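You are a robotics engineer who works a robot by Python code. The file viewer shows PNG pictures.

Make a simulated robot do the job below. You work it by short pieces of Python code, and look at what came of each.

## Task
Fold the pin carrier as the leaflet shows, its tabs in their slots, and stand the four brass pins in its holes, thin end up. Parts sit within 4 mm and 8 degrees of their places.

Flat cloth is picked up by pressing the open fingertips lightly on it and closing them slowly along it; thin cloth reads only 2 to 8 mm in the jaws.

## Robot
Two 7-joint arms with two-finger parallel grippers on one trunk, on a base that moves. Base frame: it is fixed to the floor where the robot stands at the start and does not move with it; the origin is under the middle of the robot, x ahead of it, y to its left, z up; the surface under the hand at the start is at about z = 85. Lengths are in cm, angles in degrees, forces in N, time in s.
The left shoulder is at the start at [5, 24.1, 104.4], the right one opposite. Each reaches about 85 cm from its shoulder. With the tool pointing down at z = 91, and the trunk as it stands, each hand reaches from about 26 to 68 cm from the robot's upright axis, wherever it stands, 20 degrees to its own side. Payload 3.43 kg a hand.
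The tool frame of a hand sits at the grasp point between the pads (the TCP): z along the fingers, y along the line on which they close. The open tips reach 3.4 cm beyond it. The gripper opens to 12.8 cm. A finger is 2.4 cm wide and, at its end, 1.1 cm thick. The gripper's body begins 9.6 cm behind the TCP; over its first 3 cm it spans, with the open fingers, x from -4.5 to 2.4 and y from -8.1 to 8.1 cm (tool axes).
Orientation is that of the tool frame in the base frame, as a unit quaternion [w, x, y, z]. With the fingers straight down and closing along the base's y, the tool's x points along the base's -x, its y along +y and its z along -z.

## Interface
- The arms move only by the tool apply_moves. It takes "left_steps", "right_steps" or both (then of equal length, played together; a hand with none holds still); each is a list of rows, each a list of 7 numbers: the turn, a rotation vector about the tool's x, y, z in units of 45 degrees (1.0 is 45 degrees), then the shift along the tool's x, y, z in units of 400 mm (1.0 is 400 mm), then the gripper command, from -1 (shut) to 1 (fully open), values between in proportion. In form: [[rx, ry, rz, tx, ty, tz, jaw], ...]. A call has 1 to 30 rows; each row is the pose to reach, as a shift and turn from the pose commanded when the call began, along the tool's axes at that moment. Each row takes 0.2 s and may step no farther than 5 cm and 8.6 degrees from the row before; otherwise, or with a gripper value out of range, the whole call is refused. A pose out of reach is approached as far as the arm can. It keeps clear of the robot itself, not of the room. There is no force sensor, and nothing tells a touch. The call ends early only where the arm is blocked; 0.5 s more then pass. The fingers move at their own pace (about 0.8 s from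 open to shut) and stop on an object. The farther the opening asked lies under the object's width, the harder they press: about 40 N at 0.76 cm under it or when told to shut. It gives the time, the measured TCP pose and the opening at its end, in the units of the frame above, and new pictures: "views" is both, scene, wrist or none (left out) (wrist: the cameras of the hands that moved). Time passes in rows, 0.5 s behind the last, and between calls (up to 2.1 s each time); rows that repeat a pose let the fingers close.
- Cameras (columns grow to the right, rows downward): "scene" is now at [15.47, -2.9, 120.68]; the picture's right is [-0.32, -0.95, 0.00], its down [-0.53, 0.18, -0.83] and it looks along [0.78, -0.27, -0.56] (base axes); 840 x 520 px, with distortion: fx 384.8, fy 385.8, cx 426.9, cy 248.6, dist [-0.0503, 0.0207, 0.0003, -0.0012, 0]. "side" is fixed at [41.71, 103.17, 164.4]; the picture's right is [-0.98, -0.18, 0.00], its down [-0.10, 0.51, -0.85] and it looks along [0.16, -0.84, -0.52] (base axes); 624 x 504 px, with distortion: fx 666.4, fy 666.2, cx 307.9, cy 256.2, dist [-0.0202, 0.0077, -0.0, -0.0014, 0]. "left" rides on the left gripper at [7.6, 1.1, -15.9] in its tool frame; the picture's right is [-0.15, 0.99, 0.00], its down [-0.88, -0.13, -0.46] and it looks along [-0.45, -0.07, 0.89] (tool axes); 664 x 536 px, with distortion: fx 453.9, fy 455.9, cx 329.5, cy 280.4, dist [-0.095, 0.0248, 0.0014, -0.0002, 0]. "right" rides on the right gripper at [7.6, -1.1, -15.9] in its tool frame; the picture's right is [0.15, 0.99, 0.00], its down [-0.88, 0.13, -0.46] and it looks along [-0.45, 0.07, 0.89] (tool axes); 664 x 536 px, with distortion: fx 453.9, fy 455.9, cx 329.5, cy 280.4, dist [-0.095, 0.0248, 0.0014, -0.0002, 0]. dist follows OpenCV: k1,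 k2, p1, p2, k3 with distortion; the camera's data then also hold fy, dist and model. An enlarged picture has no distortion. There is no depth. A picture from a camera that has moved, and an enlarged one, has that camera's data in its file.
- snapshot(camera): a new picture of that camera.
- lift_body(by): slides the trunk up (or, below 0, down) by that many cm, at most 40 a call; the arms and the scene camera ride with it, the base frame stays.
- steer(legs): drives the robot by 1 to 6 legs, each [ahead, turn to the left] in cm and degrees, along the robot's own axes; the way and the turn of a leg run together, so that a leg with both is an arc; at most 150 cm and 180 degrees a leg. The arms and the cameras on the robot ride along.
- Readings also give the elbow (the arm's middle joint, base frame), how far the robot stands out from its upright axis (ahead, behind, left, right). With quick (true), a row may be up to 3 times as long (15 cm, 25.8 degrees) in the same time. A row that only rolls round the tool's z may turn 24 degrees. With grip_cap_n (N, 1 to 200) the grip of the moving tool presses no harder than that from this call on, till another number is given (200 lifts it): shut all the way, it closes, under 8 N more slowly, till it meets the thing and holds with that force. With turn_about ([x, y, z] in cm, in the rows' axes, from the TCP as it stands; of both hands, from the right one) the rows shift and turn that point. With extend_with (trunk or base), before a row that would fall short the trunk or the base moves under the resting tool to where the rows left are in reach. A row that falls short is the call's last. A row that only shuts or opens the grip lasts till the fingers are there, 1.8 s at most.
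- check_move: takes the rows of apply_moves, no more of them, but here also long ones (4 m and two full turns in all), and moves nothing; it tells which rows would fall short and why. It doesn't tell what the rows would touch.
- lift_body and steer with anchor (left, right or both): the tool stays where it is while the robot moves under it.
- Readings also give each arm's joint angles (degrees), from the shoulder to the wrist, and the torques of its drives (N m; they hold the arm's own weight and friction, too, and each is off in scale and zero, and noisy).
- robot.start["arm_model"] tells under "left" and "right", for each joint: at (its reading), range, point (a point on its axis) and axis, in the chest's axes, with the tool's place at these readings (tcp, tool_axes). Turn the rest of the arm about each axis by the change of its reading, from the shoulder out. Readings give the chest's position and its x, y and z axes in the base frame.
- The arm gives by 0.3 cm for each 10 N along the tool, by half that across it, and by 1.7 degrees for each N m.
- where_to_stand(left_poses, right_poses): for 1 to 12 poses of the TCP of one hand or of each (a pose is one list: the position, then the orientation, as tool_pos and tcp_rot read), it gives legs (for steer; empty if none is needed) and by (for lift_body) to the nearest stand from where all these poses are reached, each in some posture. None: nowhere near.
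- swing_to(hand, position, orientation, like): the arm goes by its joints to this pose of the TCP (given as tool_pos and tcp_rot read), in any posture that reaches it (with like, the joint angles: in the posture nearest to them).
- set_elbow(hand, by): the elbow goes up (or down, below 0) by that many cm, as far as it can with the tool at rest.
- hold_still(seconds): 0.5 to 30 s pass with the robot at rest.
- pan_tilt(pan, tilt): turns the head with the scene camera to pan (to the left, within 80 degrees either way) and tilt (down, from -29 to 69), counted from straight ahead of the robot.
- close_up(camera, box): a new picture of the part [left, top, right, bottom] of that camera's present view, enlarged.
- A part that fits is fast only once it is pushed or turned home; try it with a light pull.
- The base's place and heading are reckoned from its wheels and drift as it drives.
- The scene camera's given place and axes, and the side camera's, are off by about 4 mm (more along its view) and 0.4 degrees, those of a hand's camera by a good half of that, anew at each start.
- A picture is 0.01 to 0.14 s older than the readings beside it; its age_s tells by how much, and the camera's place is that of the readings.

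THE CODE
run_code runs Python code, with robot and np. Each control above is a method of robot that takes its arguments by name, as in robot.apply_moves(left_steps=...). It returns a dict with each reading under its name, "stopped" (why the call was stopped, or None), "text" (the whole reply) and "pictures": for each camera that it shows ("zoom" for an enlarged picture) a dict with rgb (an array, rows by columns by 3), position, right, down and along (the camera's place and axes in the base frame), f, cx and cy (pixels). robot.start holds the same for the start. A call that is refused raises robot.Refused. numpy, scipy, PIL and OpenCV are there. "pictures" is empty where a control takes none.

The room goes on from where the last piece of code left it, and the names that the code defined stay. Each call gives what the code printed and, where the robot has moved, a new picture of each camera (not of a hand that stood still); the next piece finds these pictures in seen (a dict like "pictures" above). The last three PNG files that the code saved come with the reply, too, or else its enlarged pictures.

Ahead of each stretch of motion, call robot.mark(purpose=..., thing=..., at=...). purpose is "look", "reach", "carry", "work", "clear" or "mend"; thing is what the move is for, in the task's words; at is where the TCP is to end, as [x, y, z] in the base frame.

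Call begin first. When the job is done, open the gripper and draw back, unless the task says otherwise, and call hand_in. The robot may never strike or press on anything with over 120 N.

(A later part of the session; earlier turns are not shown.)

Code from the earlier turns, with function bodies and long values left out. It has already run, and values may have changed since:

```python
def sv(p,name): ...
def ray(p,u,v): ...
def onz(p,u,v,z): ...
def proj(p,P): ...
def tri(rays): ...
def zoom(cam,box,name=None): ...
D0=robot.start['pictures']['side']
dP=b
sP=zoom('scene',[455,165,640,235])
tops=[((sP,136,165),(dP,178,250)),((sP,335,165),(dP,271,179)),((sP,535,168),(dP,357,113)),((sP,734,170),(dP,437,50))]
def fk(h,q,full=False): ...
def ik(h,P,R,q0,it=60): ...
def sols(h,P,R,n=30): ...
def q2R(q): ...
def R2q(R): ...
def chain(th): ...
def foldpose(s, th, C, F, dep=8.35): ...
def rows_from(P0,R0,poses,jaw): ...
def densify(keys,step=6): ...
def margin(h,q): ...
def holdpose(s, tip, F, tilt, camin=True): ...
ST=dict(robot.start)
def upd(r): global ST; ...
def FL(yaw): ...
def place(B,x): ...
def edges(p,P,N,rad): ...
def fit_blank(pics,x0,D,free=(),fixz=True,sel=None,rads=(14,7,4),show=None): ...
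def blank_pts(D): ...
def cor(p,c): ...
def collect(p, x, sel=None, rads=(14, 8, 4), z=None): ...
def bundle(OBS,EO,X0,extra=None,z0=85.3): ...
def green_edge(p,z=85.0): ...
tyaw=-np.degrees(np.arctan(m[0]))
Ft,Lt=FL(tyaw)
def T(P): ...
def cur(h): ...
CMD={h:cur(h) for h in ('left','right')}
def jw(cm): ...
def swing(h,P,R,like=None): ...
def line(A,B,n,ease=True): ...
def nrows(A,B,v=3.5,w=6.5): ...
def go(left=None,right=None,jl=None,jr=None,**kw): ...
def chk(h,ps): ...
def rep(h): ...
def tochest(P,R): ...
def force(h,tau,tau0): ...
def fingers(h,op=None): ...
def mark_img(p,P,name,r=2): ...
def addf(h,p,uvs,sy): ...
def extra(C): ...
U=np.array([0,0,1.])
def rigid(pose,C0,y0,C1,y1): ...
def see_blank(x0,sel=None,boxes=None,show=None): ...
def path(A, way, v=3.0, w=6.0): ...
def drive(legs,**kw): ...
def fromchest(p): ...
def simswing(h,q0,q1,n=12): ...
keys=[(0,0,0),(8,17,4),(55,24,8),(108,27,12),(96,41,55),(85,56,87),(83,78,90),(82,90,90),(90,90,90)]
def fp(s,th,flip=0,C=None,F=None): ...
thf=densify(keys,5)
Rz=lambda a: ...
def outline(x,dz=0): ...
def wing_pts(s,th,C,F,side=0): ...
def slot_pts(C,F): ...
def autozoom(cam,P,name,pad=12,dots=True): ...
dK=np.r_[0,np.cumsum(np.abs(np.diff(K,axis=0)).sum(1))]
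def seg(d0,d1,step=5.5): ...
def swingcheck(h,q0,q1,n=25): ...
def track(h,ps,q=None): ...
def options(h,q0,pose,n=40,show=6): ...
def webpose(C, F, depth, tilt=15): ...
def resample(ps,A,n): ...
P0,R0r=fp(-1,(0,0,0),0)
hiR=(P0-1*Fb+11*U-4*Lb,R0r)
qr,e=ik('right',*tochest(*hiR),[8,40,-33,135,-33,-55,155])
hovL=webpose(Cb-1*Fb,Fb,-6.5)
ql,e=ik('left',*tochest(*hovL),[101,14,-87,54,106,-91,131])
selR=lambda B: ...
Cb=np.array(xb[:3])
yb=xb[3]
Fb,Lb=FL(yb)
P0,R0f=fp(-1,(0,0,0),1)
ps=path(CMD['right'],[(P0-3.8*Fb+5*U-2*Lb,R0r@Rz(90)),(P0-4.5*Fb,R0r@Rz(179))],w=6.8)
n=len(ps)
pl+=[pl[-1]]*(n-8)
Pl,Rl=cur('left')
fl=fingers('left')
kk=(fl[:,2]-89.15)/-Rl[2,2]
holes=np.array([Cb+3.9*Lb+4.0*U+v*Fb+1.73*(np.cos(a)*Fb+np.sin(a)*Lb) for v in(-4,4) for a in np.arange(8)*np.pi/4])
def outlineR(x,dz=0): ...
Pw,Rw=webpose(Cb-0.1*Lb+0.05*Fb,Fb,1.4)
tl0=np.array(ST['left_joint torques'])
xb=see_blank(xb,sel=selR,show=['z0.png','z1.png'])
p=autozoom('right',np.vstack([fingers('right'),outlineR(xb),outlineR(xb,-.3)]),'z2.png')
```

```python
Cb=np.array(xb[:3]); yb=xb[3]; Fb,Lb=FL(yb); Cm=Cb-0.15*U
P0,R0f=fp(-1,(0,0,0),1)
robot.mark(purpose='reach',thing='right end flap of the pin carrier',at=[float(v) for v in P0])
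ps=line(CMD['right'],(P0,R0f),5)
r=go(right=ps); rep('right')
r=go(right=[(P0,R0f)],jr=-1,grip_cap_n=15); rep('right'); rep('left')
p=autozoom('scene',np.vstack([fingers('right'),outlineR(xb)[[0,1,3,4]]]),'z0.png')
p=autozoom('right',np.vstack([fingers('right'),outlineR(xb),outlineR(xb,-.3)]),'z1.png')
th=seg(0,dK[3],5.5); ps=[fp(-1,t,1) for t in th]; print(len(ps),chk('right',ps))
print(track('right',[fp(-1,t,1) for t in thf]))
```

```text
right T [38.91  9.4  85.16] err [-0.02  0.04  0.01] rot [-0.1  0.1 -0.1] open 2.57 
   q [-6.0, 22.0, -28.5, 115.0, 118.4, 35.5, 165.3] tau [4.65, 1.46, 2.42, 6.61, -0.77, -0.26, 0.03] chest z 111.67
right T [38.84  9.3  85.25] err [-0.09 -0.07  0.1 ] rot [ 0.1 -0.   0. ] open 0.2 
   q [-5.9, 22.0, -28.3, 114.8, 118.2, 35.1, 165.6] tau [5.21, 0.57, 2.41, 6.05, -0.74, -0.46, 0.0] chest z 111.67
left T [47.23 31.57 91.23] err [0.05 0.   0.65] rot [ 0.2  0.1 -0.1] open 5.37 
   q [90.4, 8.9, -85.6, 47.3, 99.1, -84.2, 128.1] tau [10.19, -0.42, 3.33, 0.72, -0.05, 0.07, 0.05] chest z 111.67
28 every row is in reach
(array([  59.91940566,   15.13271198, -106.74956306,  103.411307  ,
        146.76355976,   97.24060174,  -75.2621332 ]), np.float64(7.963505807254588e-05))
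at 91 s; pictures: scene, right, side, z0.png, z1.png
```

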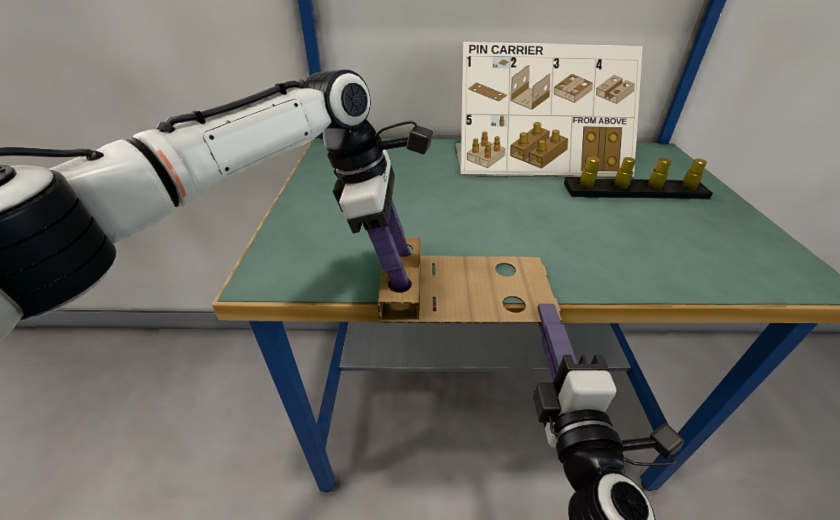

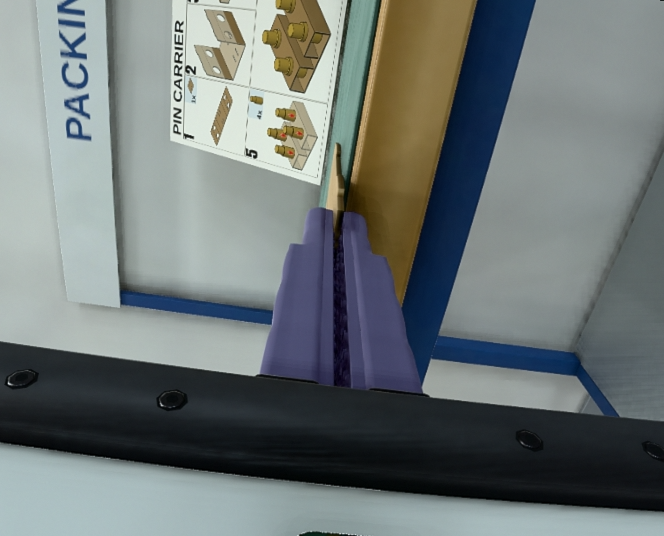

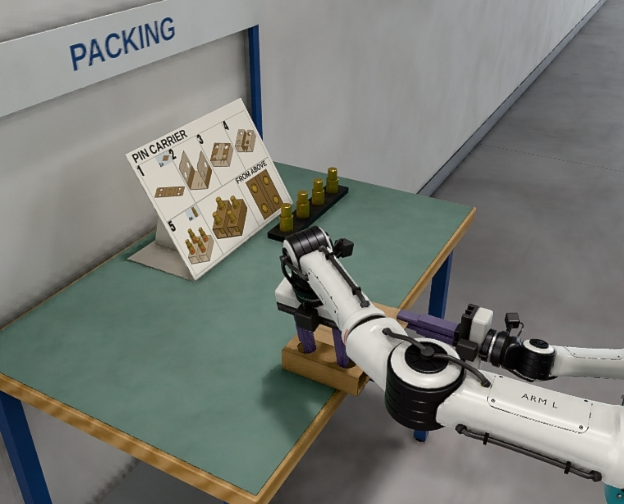

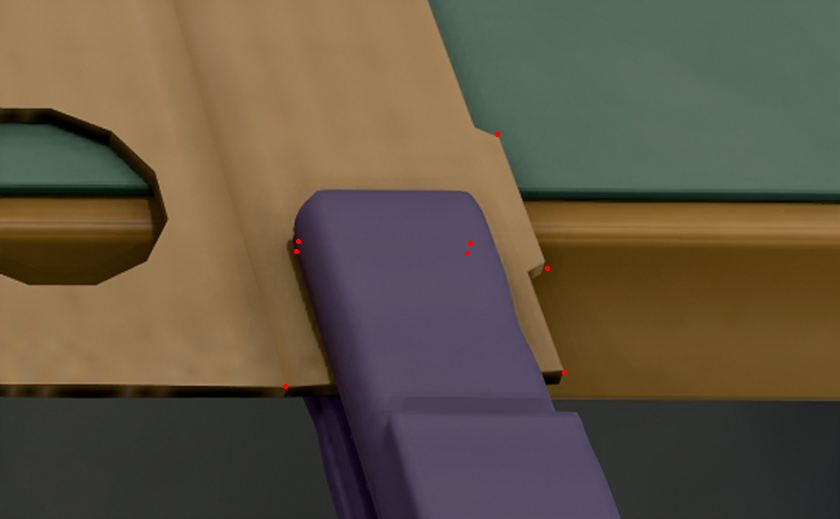

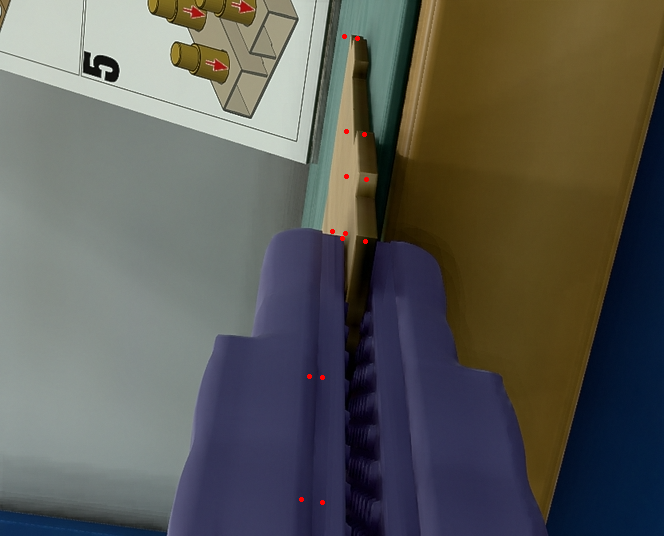

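```python
robot.mark(purpose='work',thing='right wing of the pin carrier',at=[float(v) for v in fp(-1,keys[-1],1)[0]])
r=go(right=ps); rep('right')
W=np.vstack([wing_pts(-1,th[-1],Cb-0.15*U,Fb),wing_pts(1,(90,90,90),Cb-0.15*U,Fb)[[1,2,7,8]]]); autozoom('scene',W,'z0.png')
th=seg(dK[3],dK[5]-8,5.5); ps=[fp(-1,t,1) for t in th]; print(th[-1],len(ps),chk('right',ps))
if not r['stopped'] and np.linalg.norm(cur('right')[0]-CMD['right'][0])<0.4:
    r=go(right=ps); rep('right'); rep('left')
    W=np.vstack([wing_pts(-1,th[-1],Cb-0.15*U,Fb),wing_pts(1,(90,90,90),Cb-0.15*U,Fb)[[1,2,7,8]]]); autozoom('scene',W,'z1.png')
```

```text
right T [39.06 27.3  93.77] err [ 0.05 -0.01 -0.04] rot [-0.1 -0.2 -0.1] open 0.2 
   q [36.0, 13.0, -73.6, 110.2, 131.8, 82.5, 17.5] tau [10.49, -3.86, 4.93, 5.03, -1.22, -0.65, -0.1] chest z 111.66
[85.99863795 52.94848163 84.87983609] 23 every row is in reach
right T [38.9  25.99 91.85] err [-0.1   0.16  0.48] rot [-0.7 -0.1 -0.3] open 0.21 
   q [50.5, 18.3, -90.9, 109.6, 139.7, 91.3, -44.3] tau [7.35, 1.76, 4.1, 1.29, 0.44, 0.9, 0.09] chest z 111.9
left T [47.11 31.58 91.22] err [-0.07  0.01  0.64] rot [ 0.3  0.  -0.1] open 5.37 
   q [90.0, 8.8, -84.7, 47.5, 98.0, -84.2, 128.4] tau [10.19, -0.14, 3.27, 0.98, -0.05, -0.04, -0.17] chest z 111.9
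at 102 s; pictures: scene, right, side, z0.png, z1.png
```

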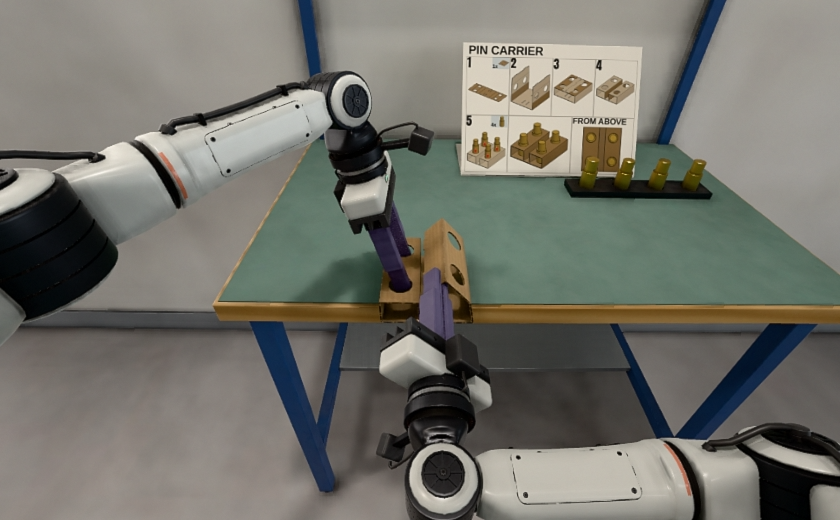

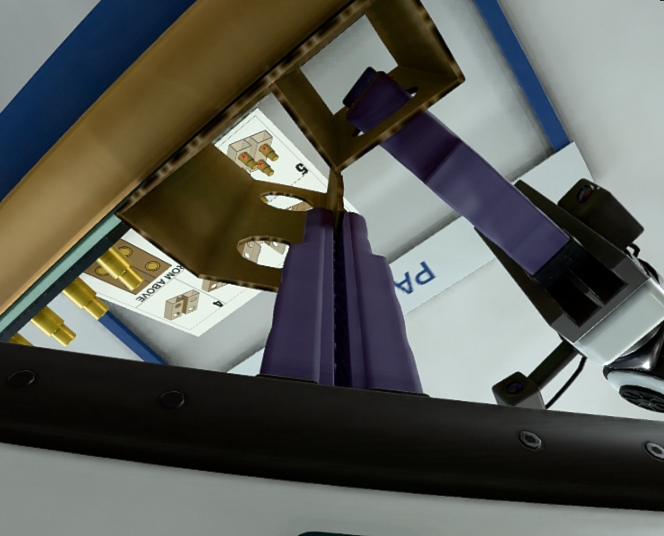

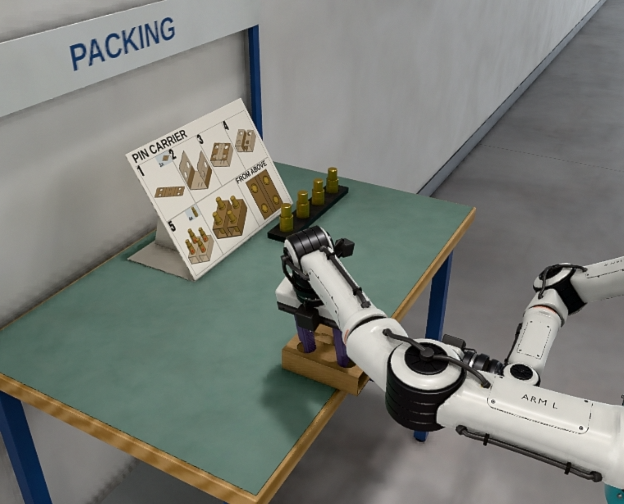

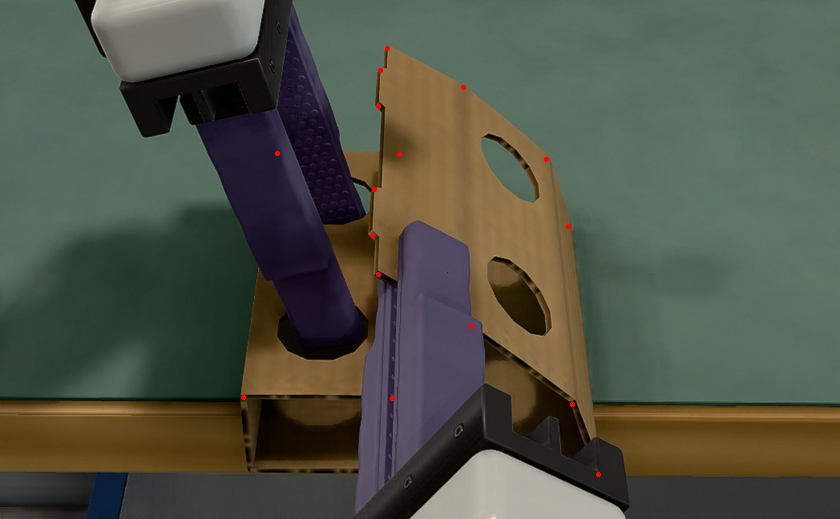

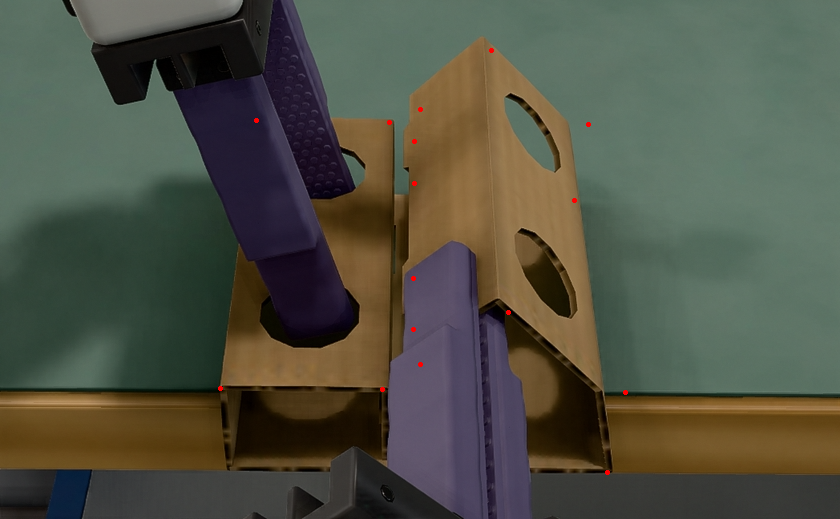

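```python
th=seg(dK[5]-8,dK[7],4.5); ps=[fp(-1,t,1) for t in th]; print(len(ps),chk('right',ps+[fp(-1,(90,90,90),1)]))
r=go(right=ps); rep('right'); rep('left')
S=slot_pts(Cb-0.15*U,Fb)
W=np.vstack([wing_pts(-1,th[-1],Cb-0.15*U,Fb),wing_pts(1,(90,90,90),Cb-0.15*U,Fb)[[1,2,7,8]],S[8:]]); p1=autozoom('scene',W,'z0.png')
p2=autozoom('left',S[[10,11,14,15]],'z1.png',pad=30,dots=False); p3=zoom('right',[260,140,420,240],'z2.png')
```

```text
12 every row is in reach
right T [38.99 25.93 88.11] err [-0.01  0.21  0.13] rot [-0.4 -0.1 -0.2] open 0.19 
   q [53.7, 17.5, -99.2, 104.9, 141.1, 93.1, -73.5] tau [10.21, 0.87, 5.56, 2.29, -0.62, 0.9, 0.01] chest z 111.86
left T [47.12 31.54 91.21] err [-0.05 -0.02  0.63] rot [ 0.3 -0.  -0.2] open 5.37 
   q [90.0, 8.6, -84.7, 47.1, 98.0, -84.4, 128.3] tau [9.63, -0.42, 2.91, 0.79, 0.04, -0.02, -0.02] chest z 111.86
at 105 s; pictures: scene, right, side, z0.png, z1.png, z2.png
```

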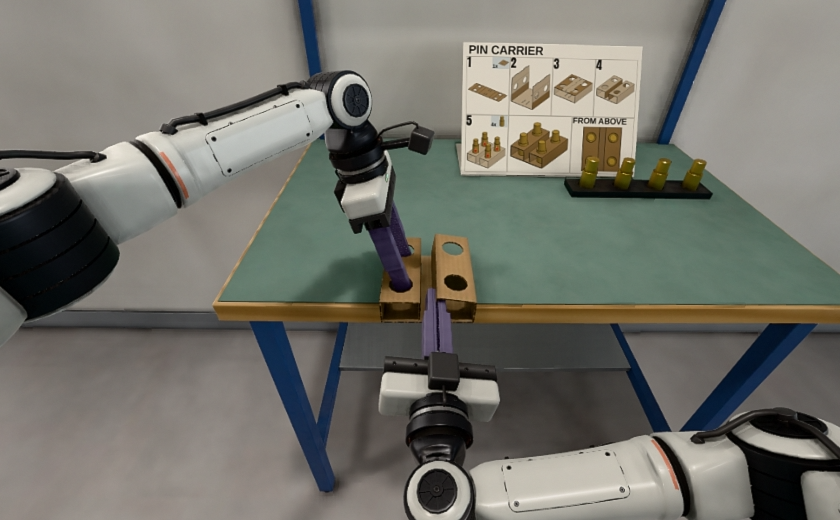

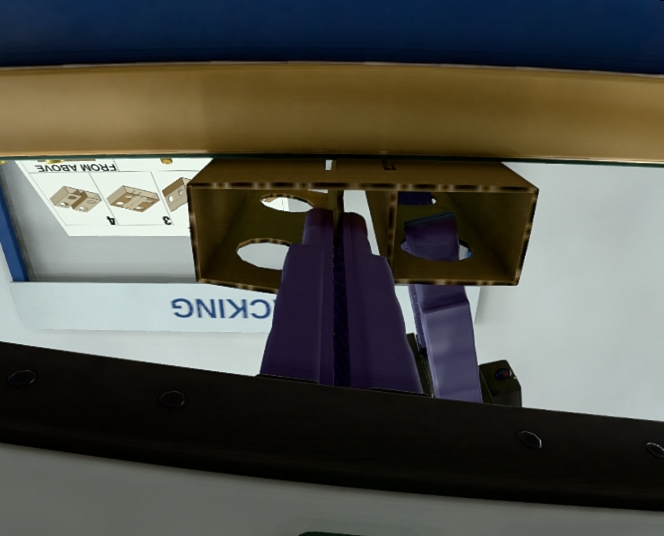

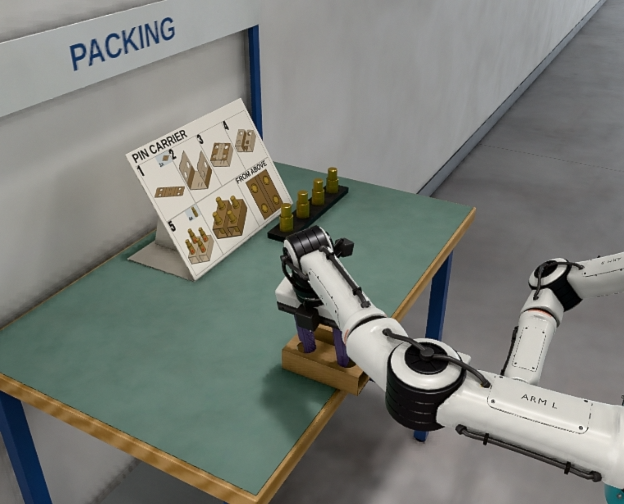

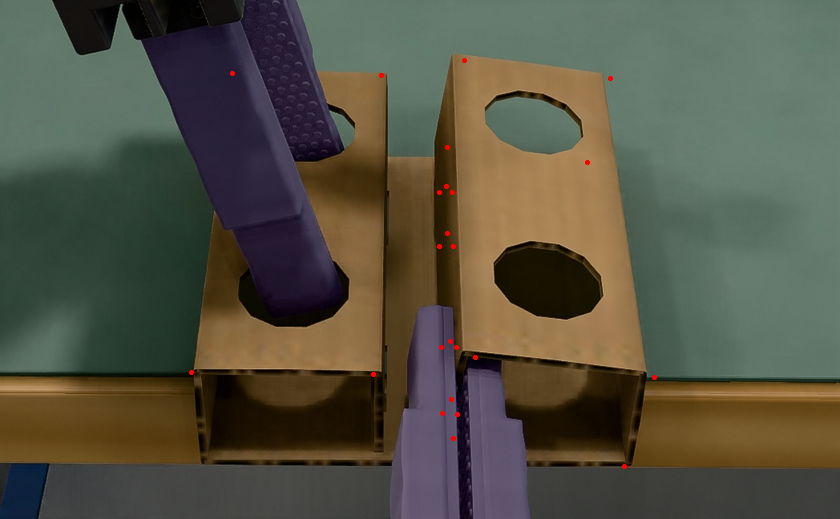

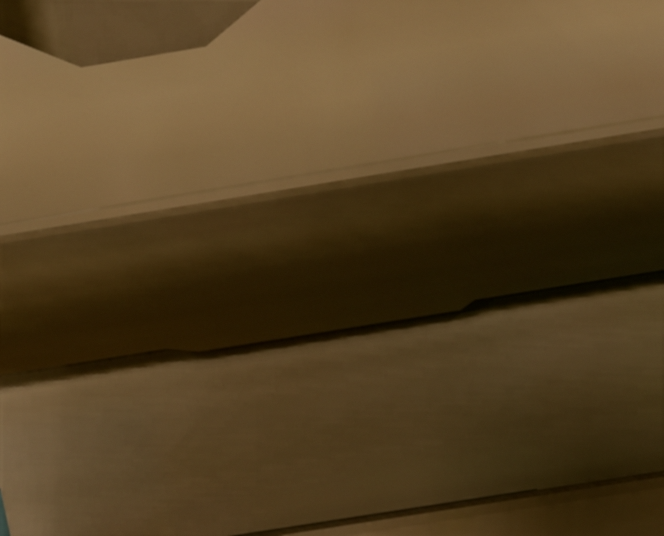

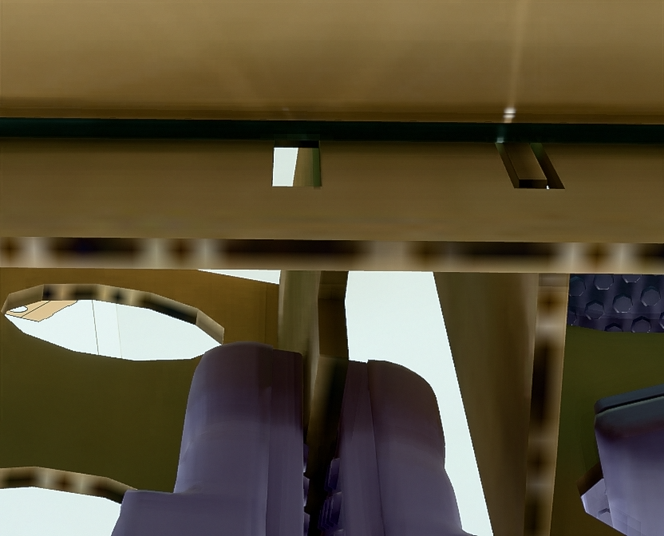

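```python
Cm=Cb-0.15*U-0.33*Lb
ps=[fp(-1,(a,90,90),1) for a in (82.5,84,85.3)]
r=go(right=ps); rep('right')
W=np.vstack([wing_pts(-1,(85.3,90,90),Cb-0.15*U,Fb),wing_pts(1,(90,90,90),Cb-0.15*U,Fb)[[1,2,7,8]],S[8:]])
p1=autozoom('scene',S[[2,3,10,11,14,15]],'z0.png',pad=18,dots=False)
p2=autozoom('left',S[[10,11,14,15]],'z1.png',pad=30,dots=False); p3=zoom('right',[280,150,400,225],'z2.png')
```

```text
right T [39.11 25.51 87.66] err [ 0.11 -0.04 -0.03] rot [-0.3 -0.2  0.2] open 0.19 
   q [53.8, 17.7, -100.0, 104.7, 141.1, 93.4, -75.7] tau [9.49, -0.99, 5.29, 3.32, -0.76, 0.45, -0.03] chest z 111.86
at 106 s; pictures: scene, right, side, z0.png, z1.png, z2.png
```

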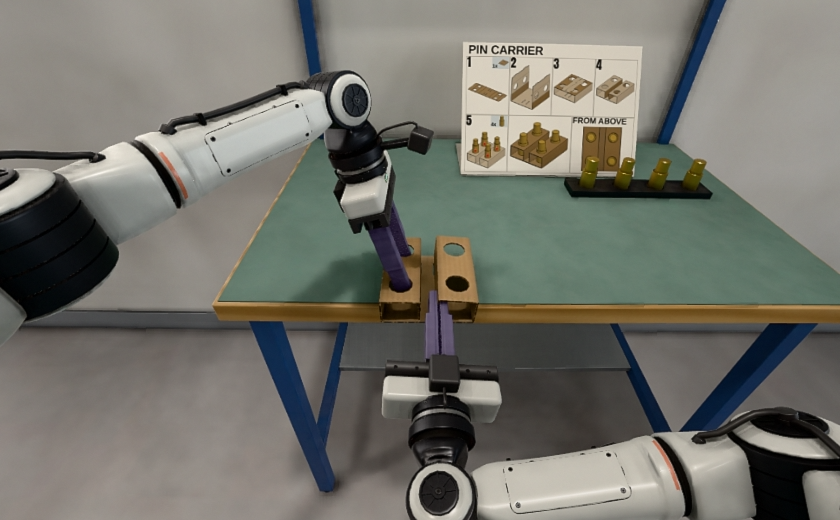

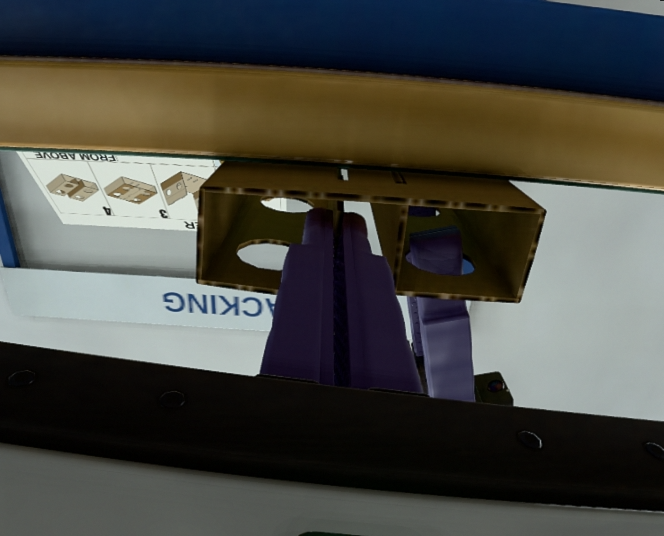

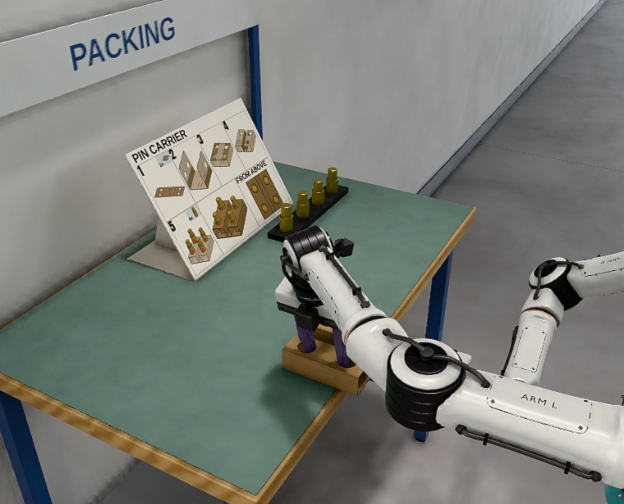

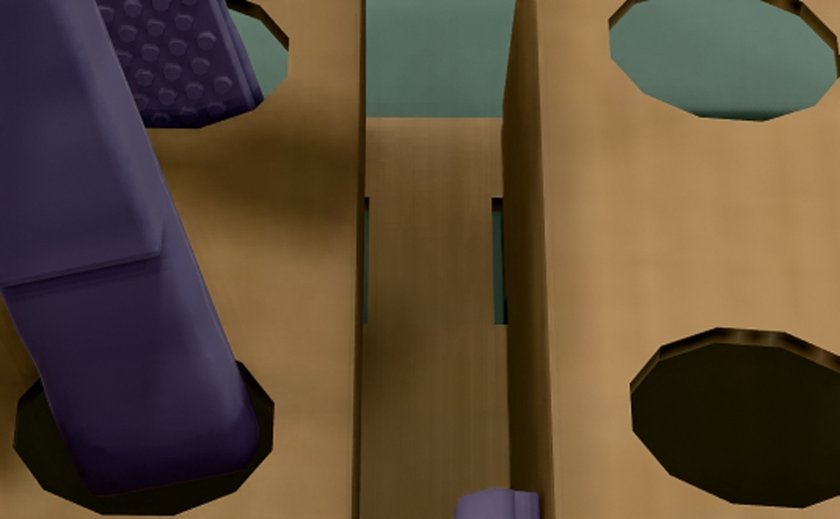

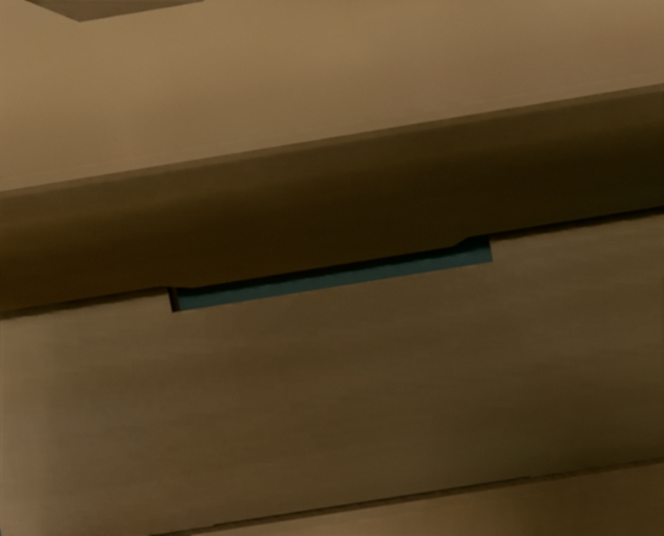

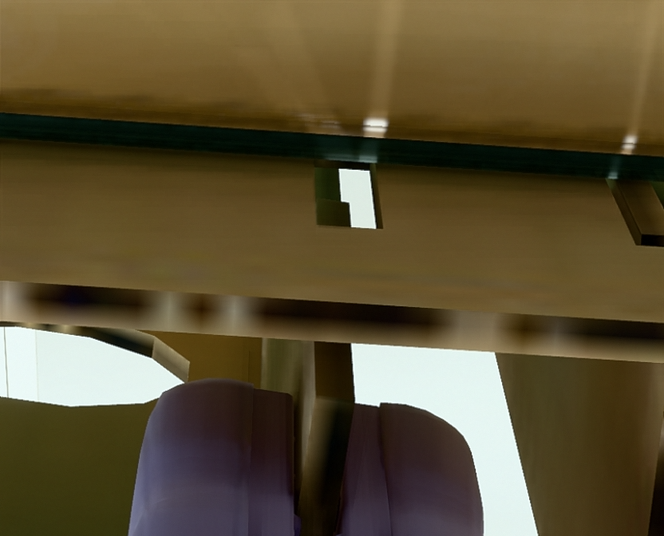

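```python
Cm=Cb-0.15*U-0.24*Lb
tr0=np.array(ST['right_joint torques'])
ps=[fp(-1,(a,90,90),1) for a in (86,88,90)]; ps+=[(ps[-1][0]-d*U,ps[-1][1]) for d in(0.15,0.3)]
r=go(right=ps); rep('right'); print(force('right',ST['right_joint torques'],tr0))
p1=autozoom('scene',np.vstack([wing_pts(s,(90,90,90),Cb-0.15*U,Fb) for s in(1,-1)]),'z0.png',dots=False)
p2=autozoom('left',S[[10,11,14,15]],'z1.png',pad=30,dots=False); p3=zoom('right',[300,150,420,225],'z2.png')
```

```text
right T [39.   25.73 87.2 ] err [ 0.   -0.1   0.25] rot [-0.1 -0.4  0.1] open 0.19 
   q [54.1, 17.0, -101.1, 103.4, 141.2, 93.7, -79.3] tau [7.9, -1.71, 3.88, 1.97, -0.1, -0.31, 0.15] chest z 111.87
[ 4.   3.2 -5. ]
at 107 s; pictures: scene, right, side, z0.png, z1.png, z2.png
```

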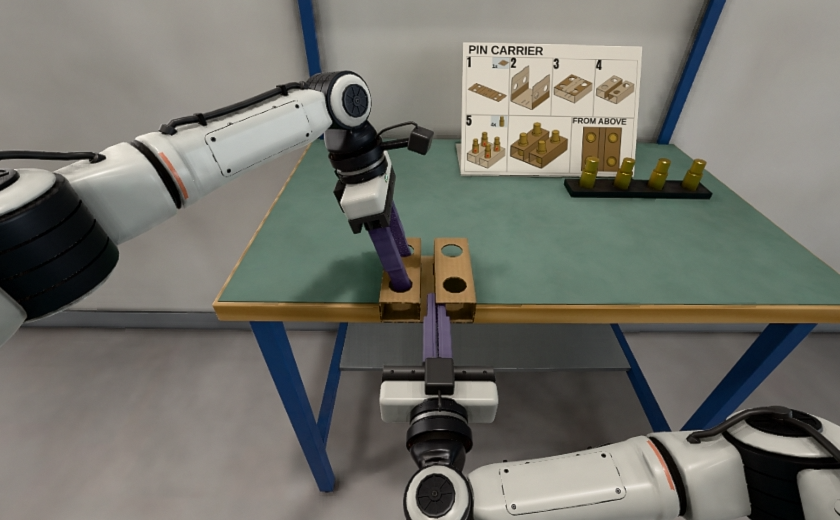

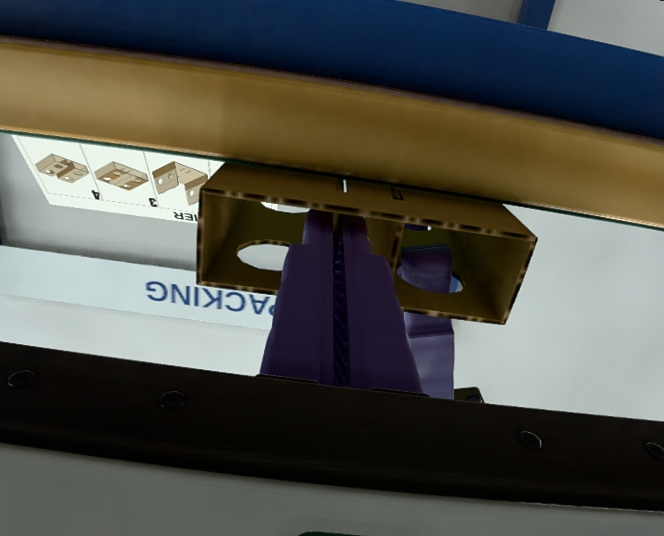

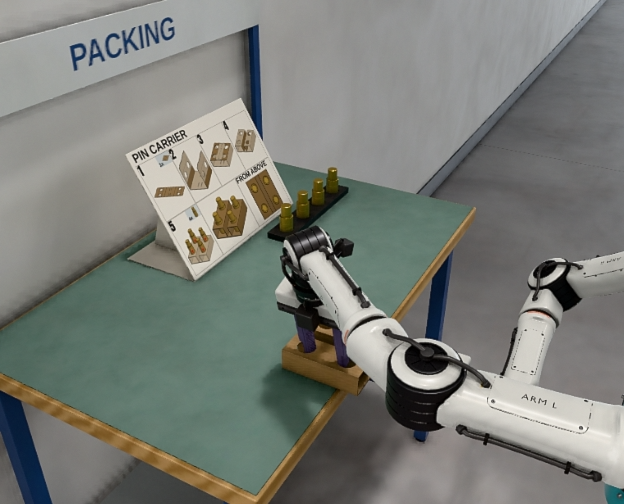

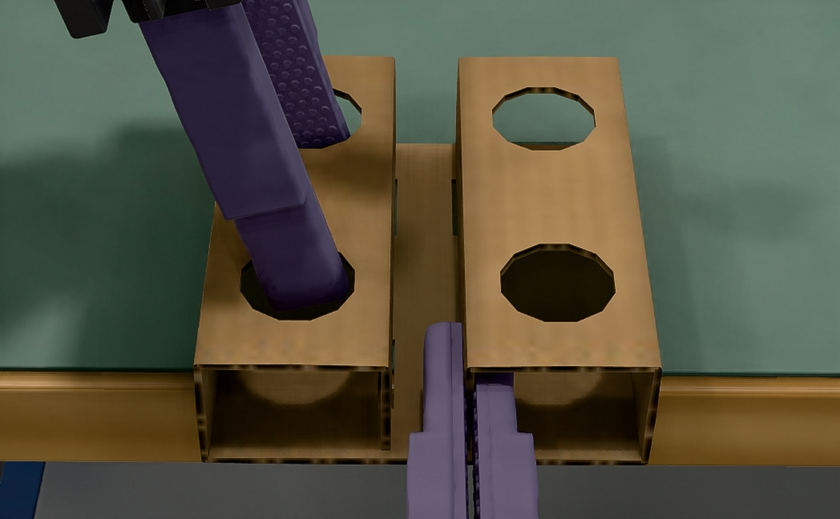

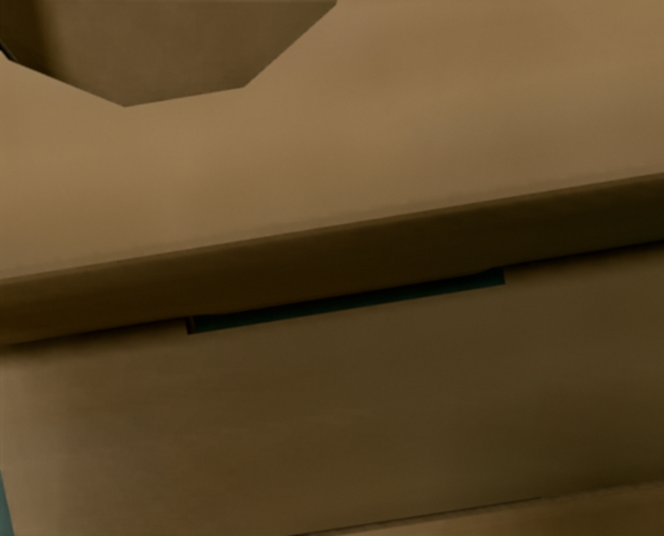

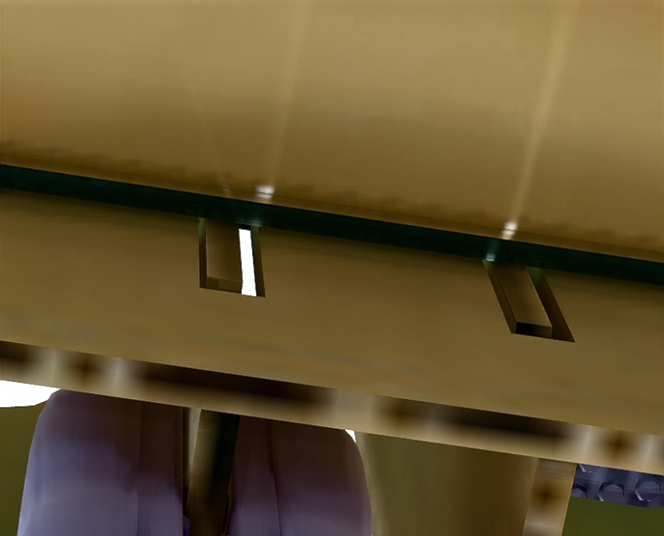

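```python
P,R=CMD['right']
robot.mark(purpose='clear',thing='right wing of the pin carrier',at=[float(v) for v in P-2*Fb+10*U-14*Lb])
r=go(right=[(P+0.15*U,R)],jr=jw(1.3)); rep('right')
P=P+0.15*U
oR=line((P,R),(P-4.2*Fb+0.3*U,R),3,False); oR+=path(oR[-1],[(P-5.0*Fb+4*U-3*Lb,R),(P-2*Fb+10*U-14*Lb,R)]); n=len(oR)
print(chk('right',oR))
r=go(right=oR,jr=np.interp(np.arange(n),[3,n-3],[jw(1.3),jw(5.0)])); rep('right')
W=np.vstack([wing_pts(s,(90,90,90),Cb-0.15*U-0.12*Lb,Fb) for s in(1,-1)])
p1=autozoom('scene',W,'z0.png'); p2=autozoom('left',S[8:],'z1.png',pad=30,dots=False)
sP2=cor(zoom('scene',[555,145,725,205],'z2.png'),'scene')
```

```text
right T [39.   25.83 87.13] err [-0.    0.01  0.03] rot [-0.2  0.1 -0. ] open 1.31 
   q [54.1, 17.0, -100.9, 103.7, 141.6, 93.6, -79.5] tau [10.99, -1.72, 5.82, 3.03, -1.17, 0.13, -0.03] chest z 111.86
every row is in reach
right T [36.71 11.82 97.28] err [-0.23 -0.01  0.18] rot [-0.1  0.1  0.1] open 5.01 
   q [52.5, 47.9, -86.1, 134.2, 145.5, 85.3, -89.8] tau [9.13, 1.62, 5.72, 3.43, -1.18, 0.11, -0.04] chest z 111.93
at 111 s; pictures: scene, right, side, z0.png, z1.png, z2.png
```

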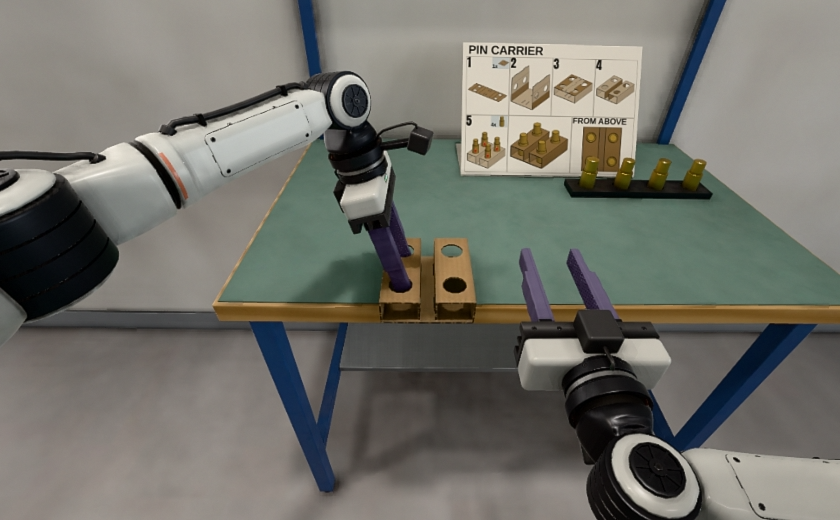

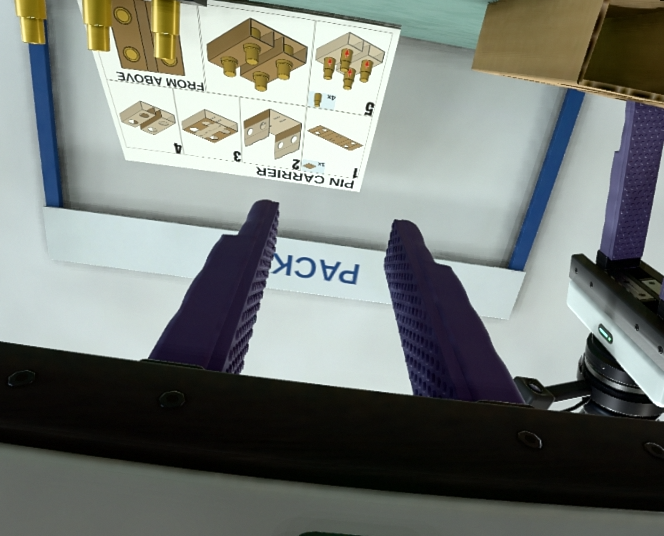

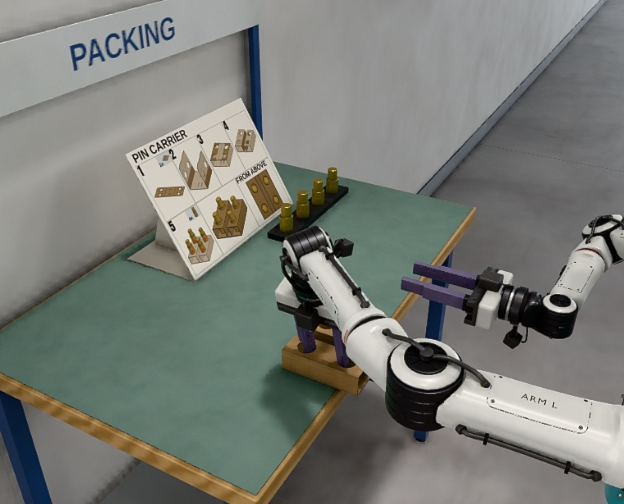

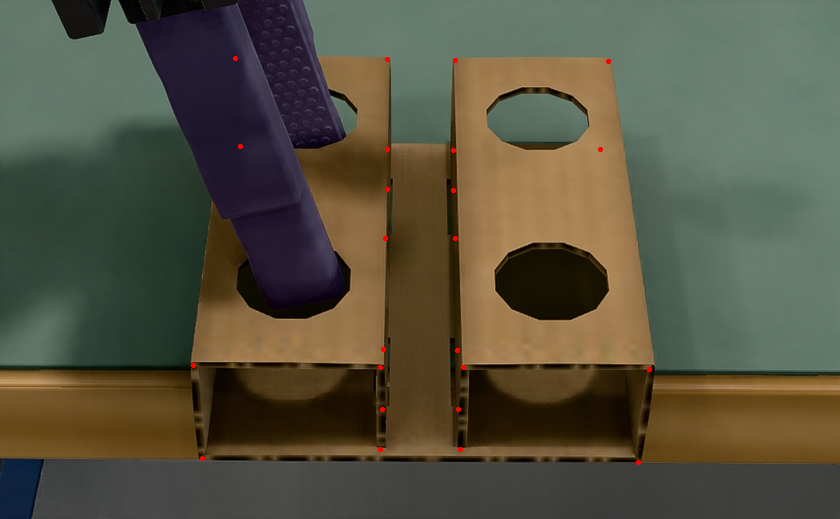

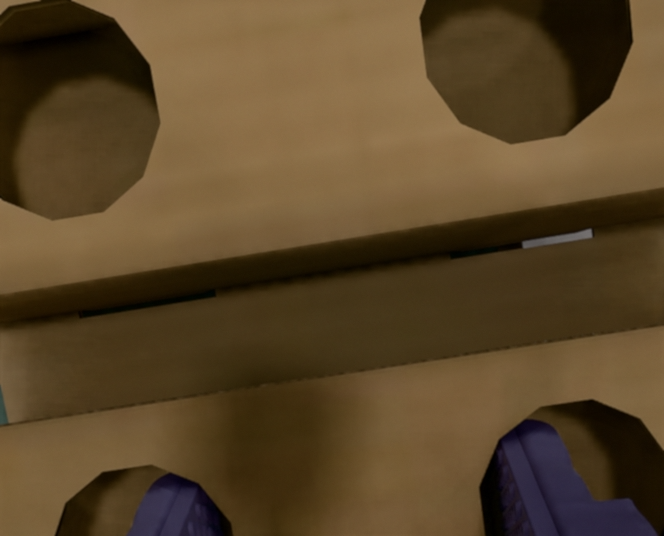

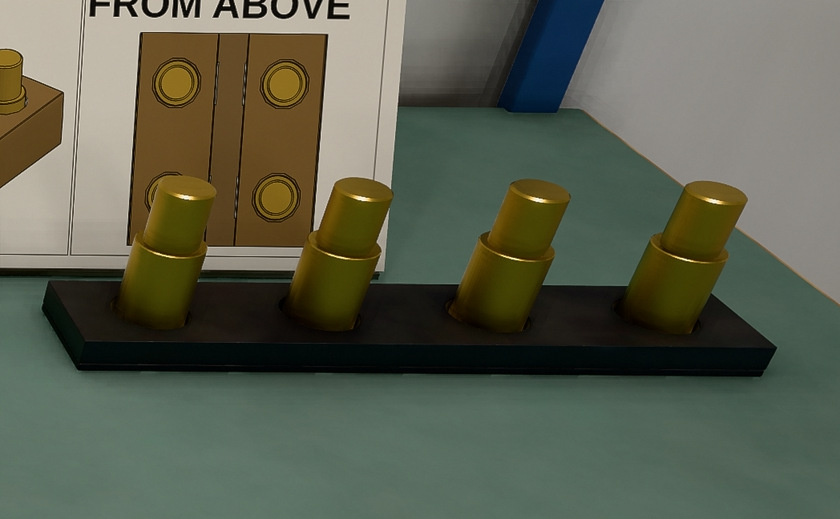

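```python
t3=[(188,187),(364,187),(540,190),(716,192)]
PINS=[]
for (a,b),uv in zip(tops,t3):
    P1,e1=tri([ray(cor(sP,'scene'),*a[1:]),ray(cor(dP,'side'),*b[1:])]); P2=onz(sP2,*uv,P1[2]); print(T(P1),np.round(e1,2),T(P2)); PINS.append(P2)
sc=cor(robot.snapshot(camera='scene')['pictures']['scene'],'scene')
print('leaflet foot',T(onz(sc,462,176,85)),T(onz(sc,635,179,85)))
print('leaflet top',T(tri([ray(sc,464,43),ray(cor(D0,'side'),126,153)])[0]),T(tri([ray(sc,643,47),ray(cor(D0,'side'),241,98)])[0]))
def fromT(a,l,z): return a*Ft+l*Lt+z*U
def pinpose(top,az,tilt=20,below=1.3):
    # fingertip centre on the pin axis, 'below' under its top + slant; camera on the far side; az = way the hand points (deg, base frame)
    f,l=FL(az); t=np.radians(tilt); z=np.sin(t)*f-np.cos(t)*U; x=np.cos(t)*f+np.sin(t)*U
    return top-below*U-3.4*z, np.stack([x,np.cross(z,x),z],1)
Cf=fromT(57.5,25.5,85.3)
HO=[Cf+u*Lt+v*Ft+8*U for u,v in((3.9,4),(3.9,-4),(-3.9,4),(-3.9,-4))]
for a,l,hd in ((12,6,0),(10,10,15),(8,12,20),(12,12,20),(6,14,30)):
  f,lv=FL(tyaw+hd); ch=fromT(a,l,111.9); A=np.stack([f,lv,U],1); sh=ch+5*f-24.1*lv
  for tilt in (20,):
    out=[]
    for tp in (PINS[0],PINS[3],HO[0],HO[3]):
      for dz in (0,10):
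        d=tp-sh; P,R=pinpose(tp+dz*U,np.degrees(np.arctan2(d[1],d[0])),tilt,2.0)
        best=max(((margin('right',q),q) for q in sols('right',A.T@(P-ch),A.T@R,6)),key=lambda o:o[0],default=(-1,np.zeros(7)))
        out.append((round(best[0]),round(best[1][3])))
    print(a,l,hd,tilt,out)
```

```text
[79.62 -8.52 92.94] [0.02 0.02] [78.85 -8.83 92.94]
[ 79.64 -16.48  92.97] [0.03 0.03] [ 78.95 -16.84  92.97]
[ 79.73 -24.55  92.88] [0.03 0.03] [ 79.   -24.89  92.88]
[ 79.83 -32.62  92.85] [0.02 0.02] [ 79.01 -32.92  92.85]
leaflet foot [85.67 18.62 85.  ] [ 85.39 -23.64  85.  ]
leaflet top [101.47  18.56 111.3 ] [101.89 -24.02 111.08]
12 6 0 20 [(27, 65), (2, 58), (23, 61), (29, 53), (2, 54), (-1, 0), (9, 93), (21, 87)]
10 10 15 20 [(22, 81), (11, 75), (21, 69), (23, 62), (13, 81), (28, 75), (14, 111), (39, 105)]
8 12 20 20 [(12, 81), (11, 75), (29, 64), (23, 57), (13, 87), (-1, 0), (9, 116), (17, 110)]
12 12 20 20 [(4, 93), (12, 87), (36, 77), (28, 71), (1, 95), (24, 89), (3, 122), (-1, 0)]
6 14 30 20 [(25, 85), (21, 79), (35, 62), (14, 55), (26, 99), (-1, 0), (19, 125), (24, 119)]
at 111 s; pictures: none, as the robot has not moved
```

```python
ready=pinpose(fromT(41,5,101.5),tyaw+5,20,2.0)
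o=options('right',np.array(ST['right_joint angles']),ready,n=50,show=12)
a,l,hd=11,10,12
f,lv=FL(tyaw+hd); ch=fromT(a,l,111.9); A=np.stack([f,lv,U],1); sh=ch+5*f-24.1*lv
for q0 in [x[1] for x in o[:12:3]]:
    q=q0; print(q0.round(0))
    for tp in (PINS[0]+5*U,PINS[0],PINS[0]+8*U,HO[0]+8*U,HO[0],PINS[3]+8*U,PINS[3],HO[3]+8*U,HO[3]):
        d=tp-sh; P,R=pinpose(tp,np.degrees(np.arctan2(d[1],d[0])),20,2.0); q,e=ik('right',A.T@(P-ch),A.T@R,q); print('     ',q.round(0),round(e,3))
```

```text
[ -36.  146.   38.  100.  118.  -57. -141.] (np.float64(15.7), np.float64(0.0), np.float64(97.29)) 1
   [ -36.  145.   39.  100.  117.  -58. -140.] (np.float64(15.4), np.float64(0.0), np.float64(97.29)) 2
   [ -37.  145.   40.  100.  117.  -58. -140.] (np.float64(15.3), np.float64(0.0), np.float64(97.29)) 2
   [ -41.  141.   47.  100.  111.  -63. -138.] (np.float64(13.8), np.float64(0.0), np.float64(97.29)) 6
   [ -58.  133.   71.  100.   98.  -77. -134.] (np.float64(10.8), np.float64(0.0), np.float64(97.29)) 8
   [ -62.  133.   76.  100.   96.  -80. -134.] (np.float64(10.5), np.float64(0.0), np.float64(97.29)) 4
   [ 132.   43. -124.  100.  105.  -69. -136.] (np.float64(20.9), np.float64(0.0), np.float64(95.53)) 23
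   [  84.   43.  -58.  100.   75. -105. -136.] (np.float64(23.8), np.float64(0.0), np.float64(97.29)) 10
   [-36. 146.  38. 100. -62.  57.  39.] (np.float64(23.9), np.float64(0.0), np.float64(97.29)) 1
   [  80.   41.  -52.  100.   71. -108. -137.] (np.float64(24.5), np.float64(0.0), np.float64(97.29)) 7
   [  79.   41.  -51.  100.   71. -109. -137.] (np.float64(24.6), np.float64(0.0), np.float64(97.29)) 6
   [  77.   39.  -48.  100.   69. -111. -138.] (np.float64(25.0), np.float64(0.0), np.float64(97.29)) 4
[ -36.  146.   38.  100.  118.  -57. -141.]
      [ -49.  145.   38.   79.  116.  -59. -144.] 0.0
      [ -53.  144.   36.   81.  113.  -52. -141.] 0.0
      [ -47.  145.   39.   76.  118.  -62. -146.] 0.0
      [ -57.  145.   73.  111.  102.  -53. -140.] 0.469
      [ -57.  145.   63.  115.   97.  -44. -137.] 0.508
      [ -50.  123.   47.   64.  101.  -75. -148.] 0.0
      [ -57.  120.   45.   69.   99.  -65. -144.] 0.0
      [ -56.  135.   77.  126.  101.  -60. -134.] 0.37
      [ -56.  135.   65.  130.   92.  -50. -131.] 0.4
[ -41.  141.   47.  100.  111.  -63. -138.]
      [ -52.  142.   43.   79.  111.  -62. -143.] 0.0
      [ -56.  142.   41.   81.  108.  -55. -140.] 0.0
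      [ -49.  143.   44.   76.  113.  -65. -145.] 0.0
      [ -61.  143.   77.  112.   99.  -55. -140.] 0.489
      [ -61.  143.   67.  115.   94.  -46. -137.] 0.518
      [ -53.  122.   54.   64.   97.  -77. -147.] 0.0
      [ -60.  119.   51.   69.   95.  -67. -144.] 0.0
      [ -61.  133.   81.  127.   98.  -62. -134.] 0.389
      [ -61.  133.   69.  131.   89.  -52. -131.] 0.408
[ 132.   43. -124.  100.  105.  -69. -136.]
      [ 123.   41. -127.   79.  104.  -67. -141.] 0.0
      [ 119.   42. -129.   81.  101.  -61. -138.] 0.0
      [ 126.   40. -126.   76.  106.  -70. -143.] 0.0
      [ 121.    2. -109.   75.  113.  -66. -145.] 0.0
      [ 115.    1. -114.   80.  107.  -57. -140.] 0.0
      [ 132.   56. -138.   64.  104.  -73. -148.] 0.0
      [ 125.   58. -140.   69.  102.  -63. -144.] 0.0
      [ 132.   16. -111.  106.  113.  -60. -132.] 0.0
      [ 127.   13. -119.  110.  102.  -50. -123.] 0.0
[  80.   41.  -52.  100.   71. -108. -137.]
      [  80.   42.  -54.   79.   63. -100. -145.] 0.0
      [  74.   43.  -55.   81.   61.  -95. -143.] 0.0
      [  83.   40.  -54.   76.   63. -103. -146.] 0.0
      [  88.   -1.  -62.   75.   67. -101. -145.] 0.0
      [  79.    2.  -67.   80.   62.  -94. -144.] 0.0
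      [  82.   58.  -49.   64.   59. -101. -152.] 0.0
      [  70.   61.  -49.   69.   61.  -91. -148.] 0.0
      [  83.   11.  -59.  106.   74. -109. -129.] 0.0
      [  75.   15.  -65.  110.   65. -102. -129.] 0.0
at 111 s; pictures: none, as the robot has not moved
```

```python
q0=np.array(ST['right_joint angles'])
for a_,l_,z_ in ((41,5,101.5),(46,5,101.5),(50,3,101.5),(46,-3,101.5),(50,-5,101),(46,10,101),(52,8,100)):
    rd=pinpose(fromT(a_,l_,z_),tyaw+np.degrees(np.arctan2(l_-3.9,a_+8.5)),20,2.0)
    for like in ([120,40,-112,90,100,-75,-138],[105,40,-88,90,88,-88,-138]):
        q,e=ik('right',*tochest(*rd),like); print(a_,l_,z_,q.round(0),round(e,3),[float(v) for v in swingcheck('right',q0,q)])
```

```text
41 5 101.5 [ 125.   45. -112.  100.   99.  -76. -130.] 0.0 [21.3, 0.0, 95.71]
41 5 101.5 [ 106.   47.  -88.  100.   88.  -89. -129.] 0.0 [22.1, 0.0, 96.41]
46 5 101.5 [ 121.   39. -112.   87.  100.  -75. -136.] 0.0 [20.5, 0.0, 95.04]
46 5 101.5 [ 105.   41.  -89.   87.   87.  -88. -136.] 0.0 [21.3, 0.0, 96.15]
50 3 101.5 [ 117.   35. -112.   75.  101.  -75. -143.] 0.0 [19.7, 0.7, 94.18]
50 3 101.5 [ 104.   37.  -89.   75.   86.  -86. -142.] 0.0 [20.5, 0.0, 95.93]
46 -3 101.5 [ 122.   46. -114.   86.   98.  -77. -137.] 0.0 [17.7, 0.1, 94.67]
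46 -3 101.5 [ 105.   49.  -89.   86.   85.  -89. -136.] 0.0 [18.6, 0.0, 95.99]
50 -5 101 [ 118.   42. -114.   73.   99.  -76. -143.] 0.0 [17.2, 1.5, 93.46]
50 -5 101 [ 104.   44.  -90.   73.   85.  -87. -143.] 0.0 [18.0, 0.0, 95.43]
46 10 101 [ 119.   34. -111.   86.  100.  -74. -137.] 0.0 [22.4, 0.0, 94.88]
46 10 101 [ 104.   36.  -88.   86.   87.  -86. -136.] 0.0 [23.0, 0.0, 95.92]
52 8 100 [ 114.   28. -111.   68.  102.  -73. -146.] 0.0 [21.5, 1.9, 92.94]
52 8 100 [ 102.   30.  -89.   68.   86.  -84. -145.] 0.0 [22.1, 0.0, 94.81]
at 111 s; pictures: none, as the robot has not moved
```

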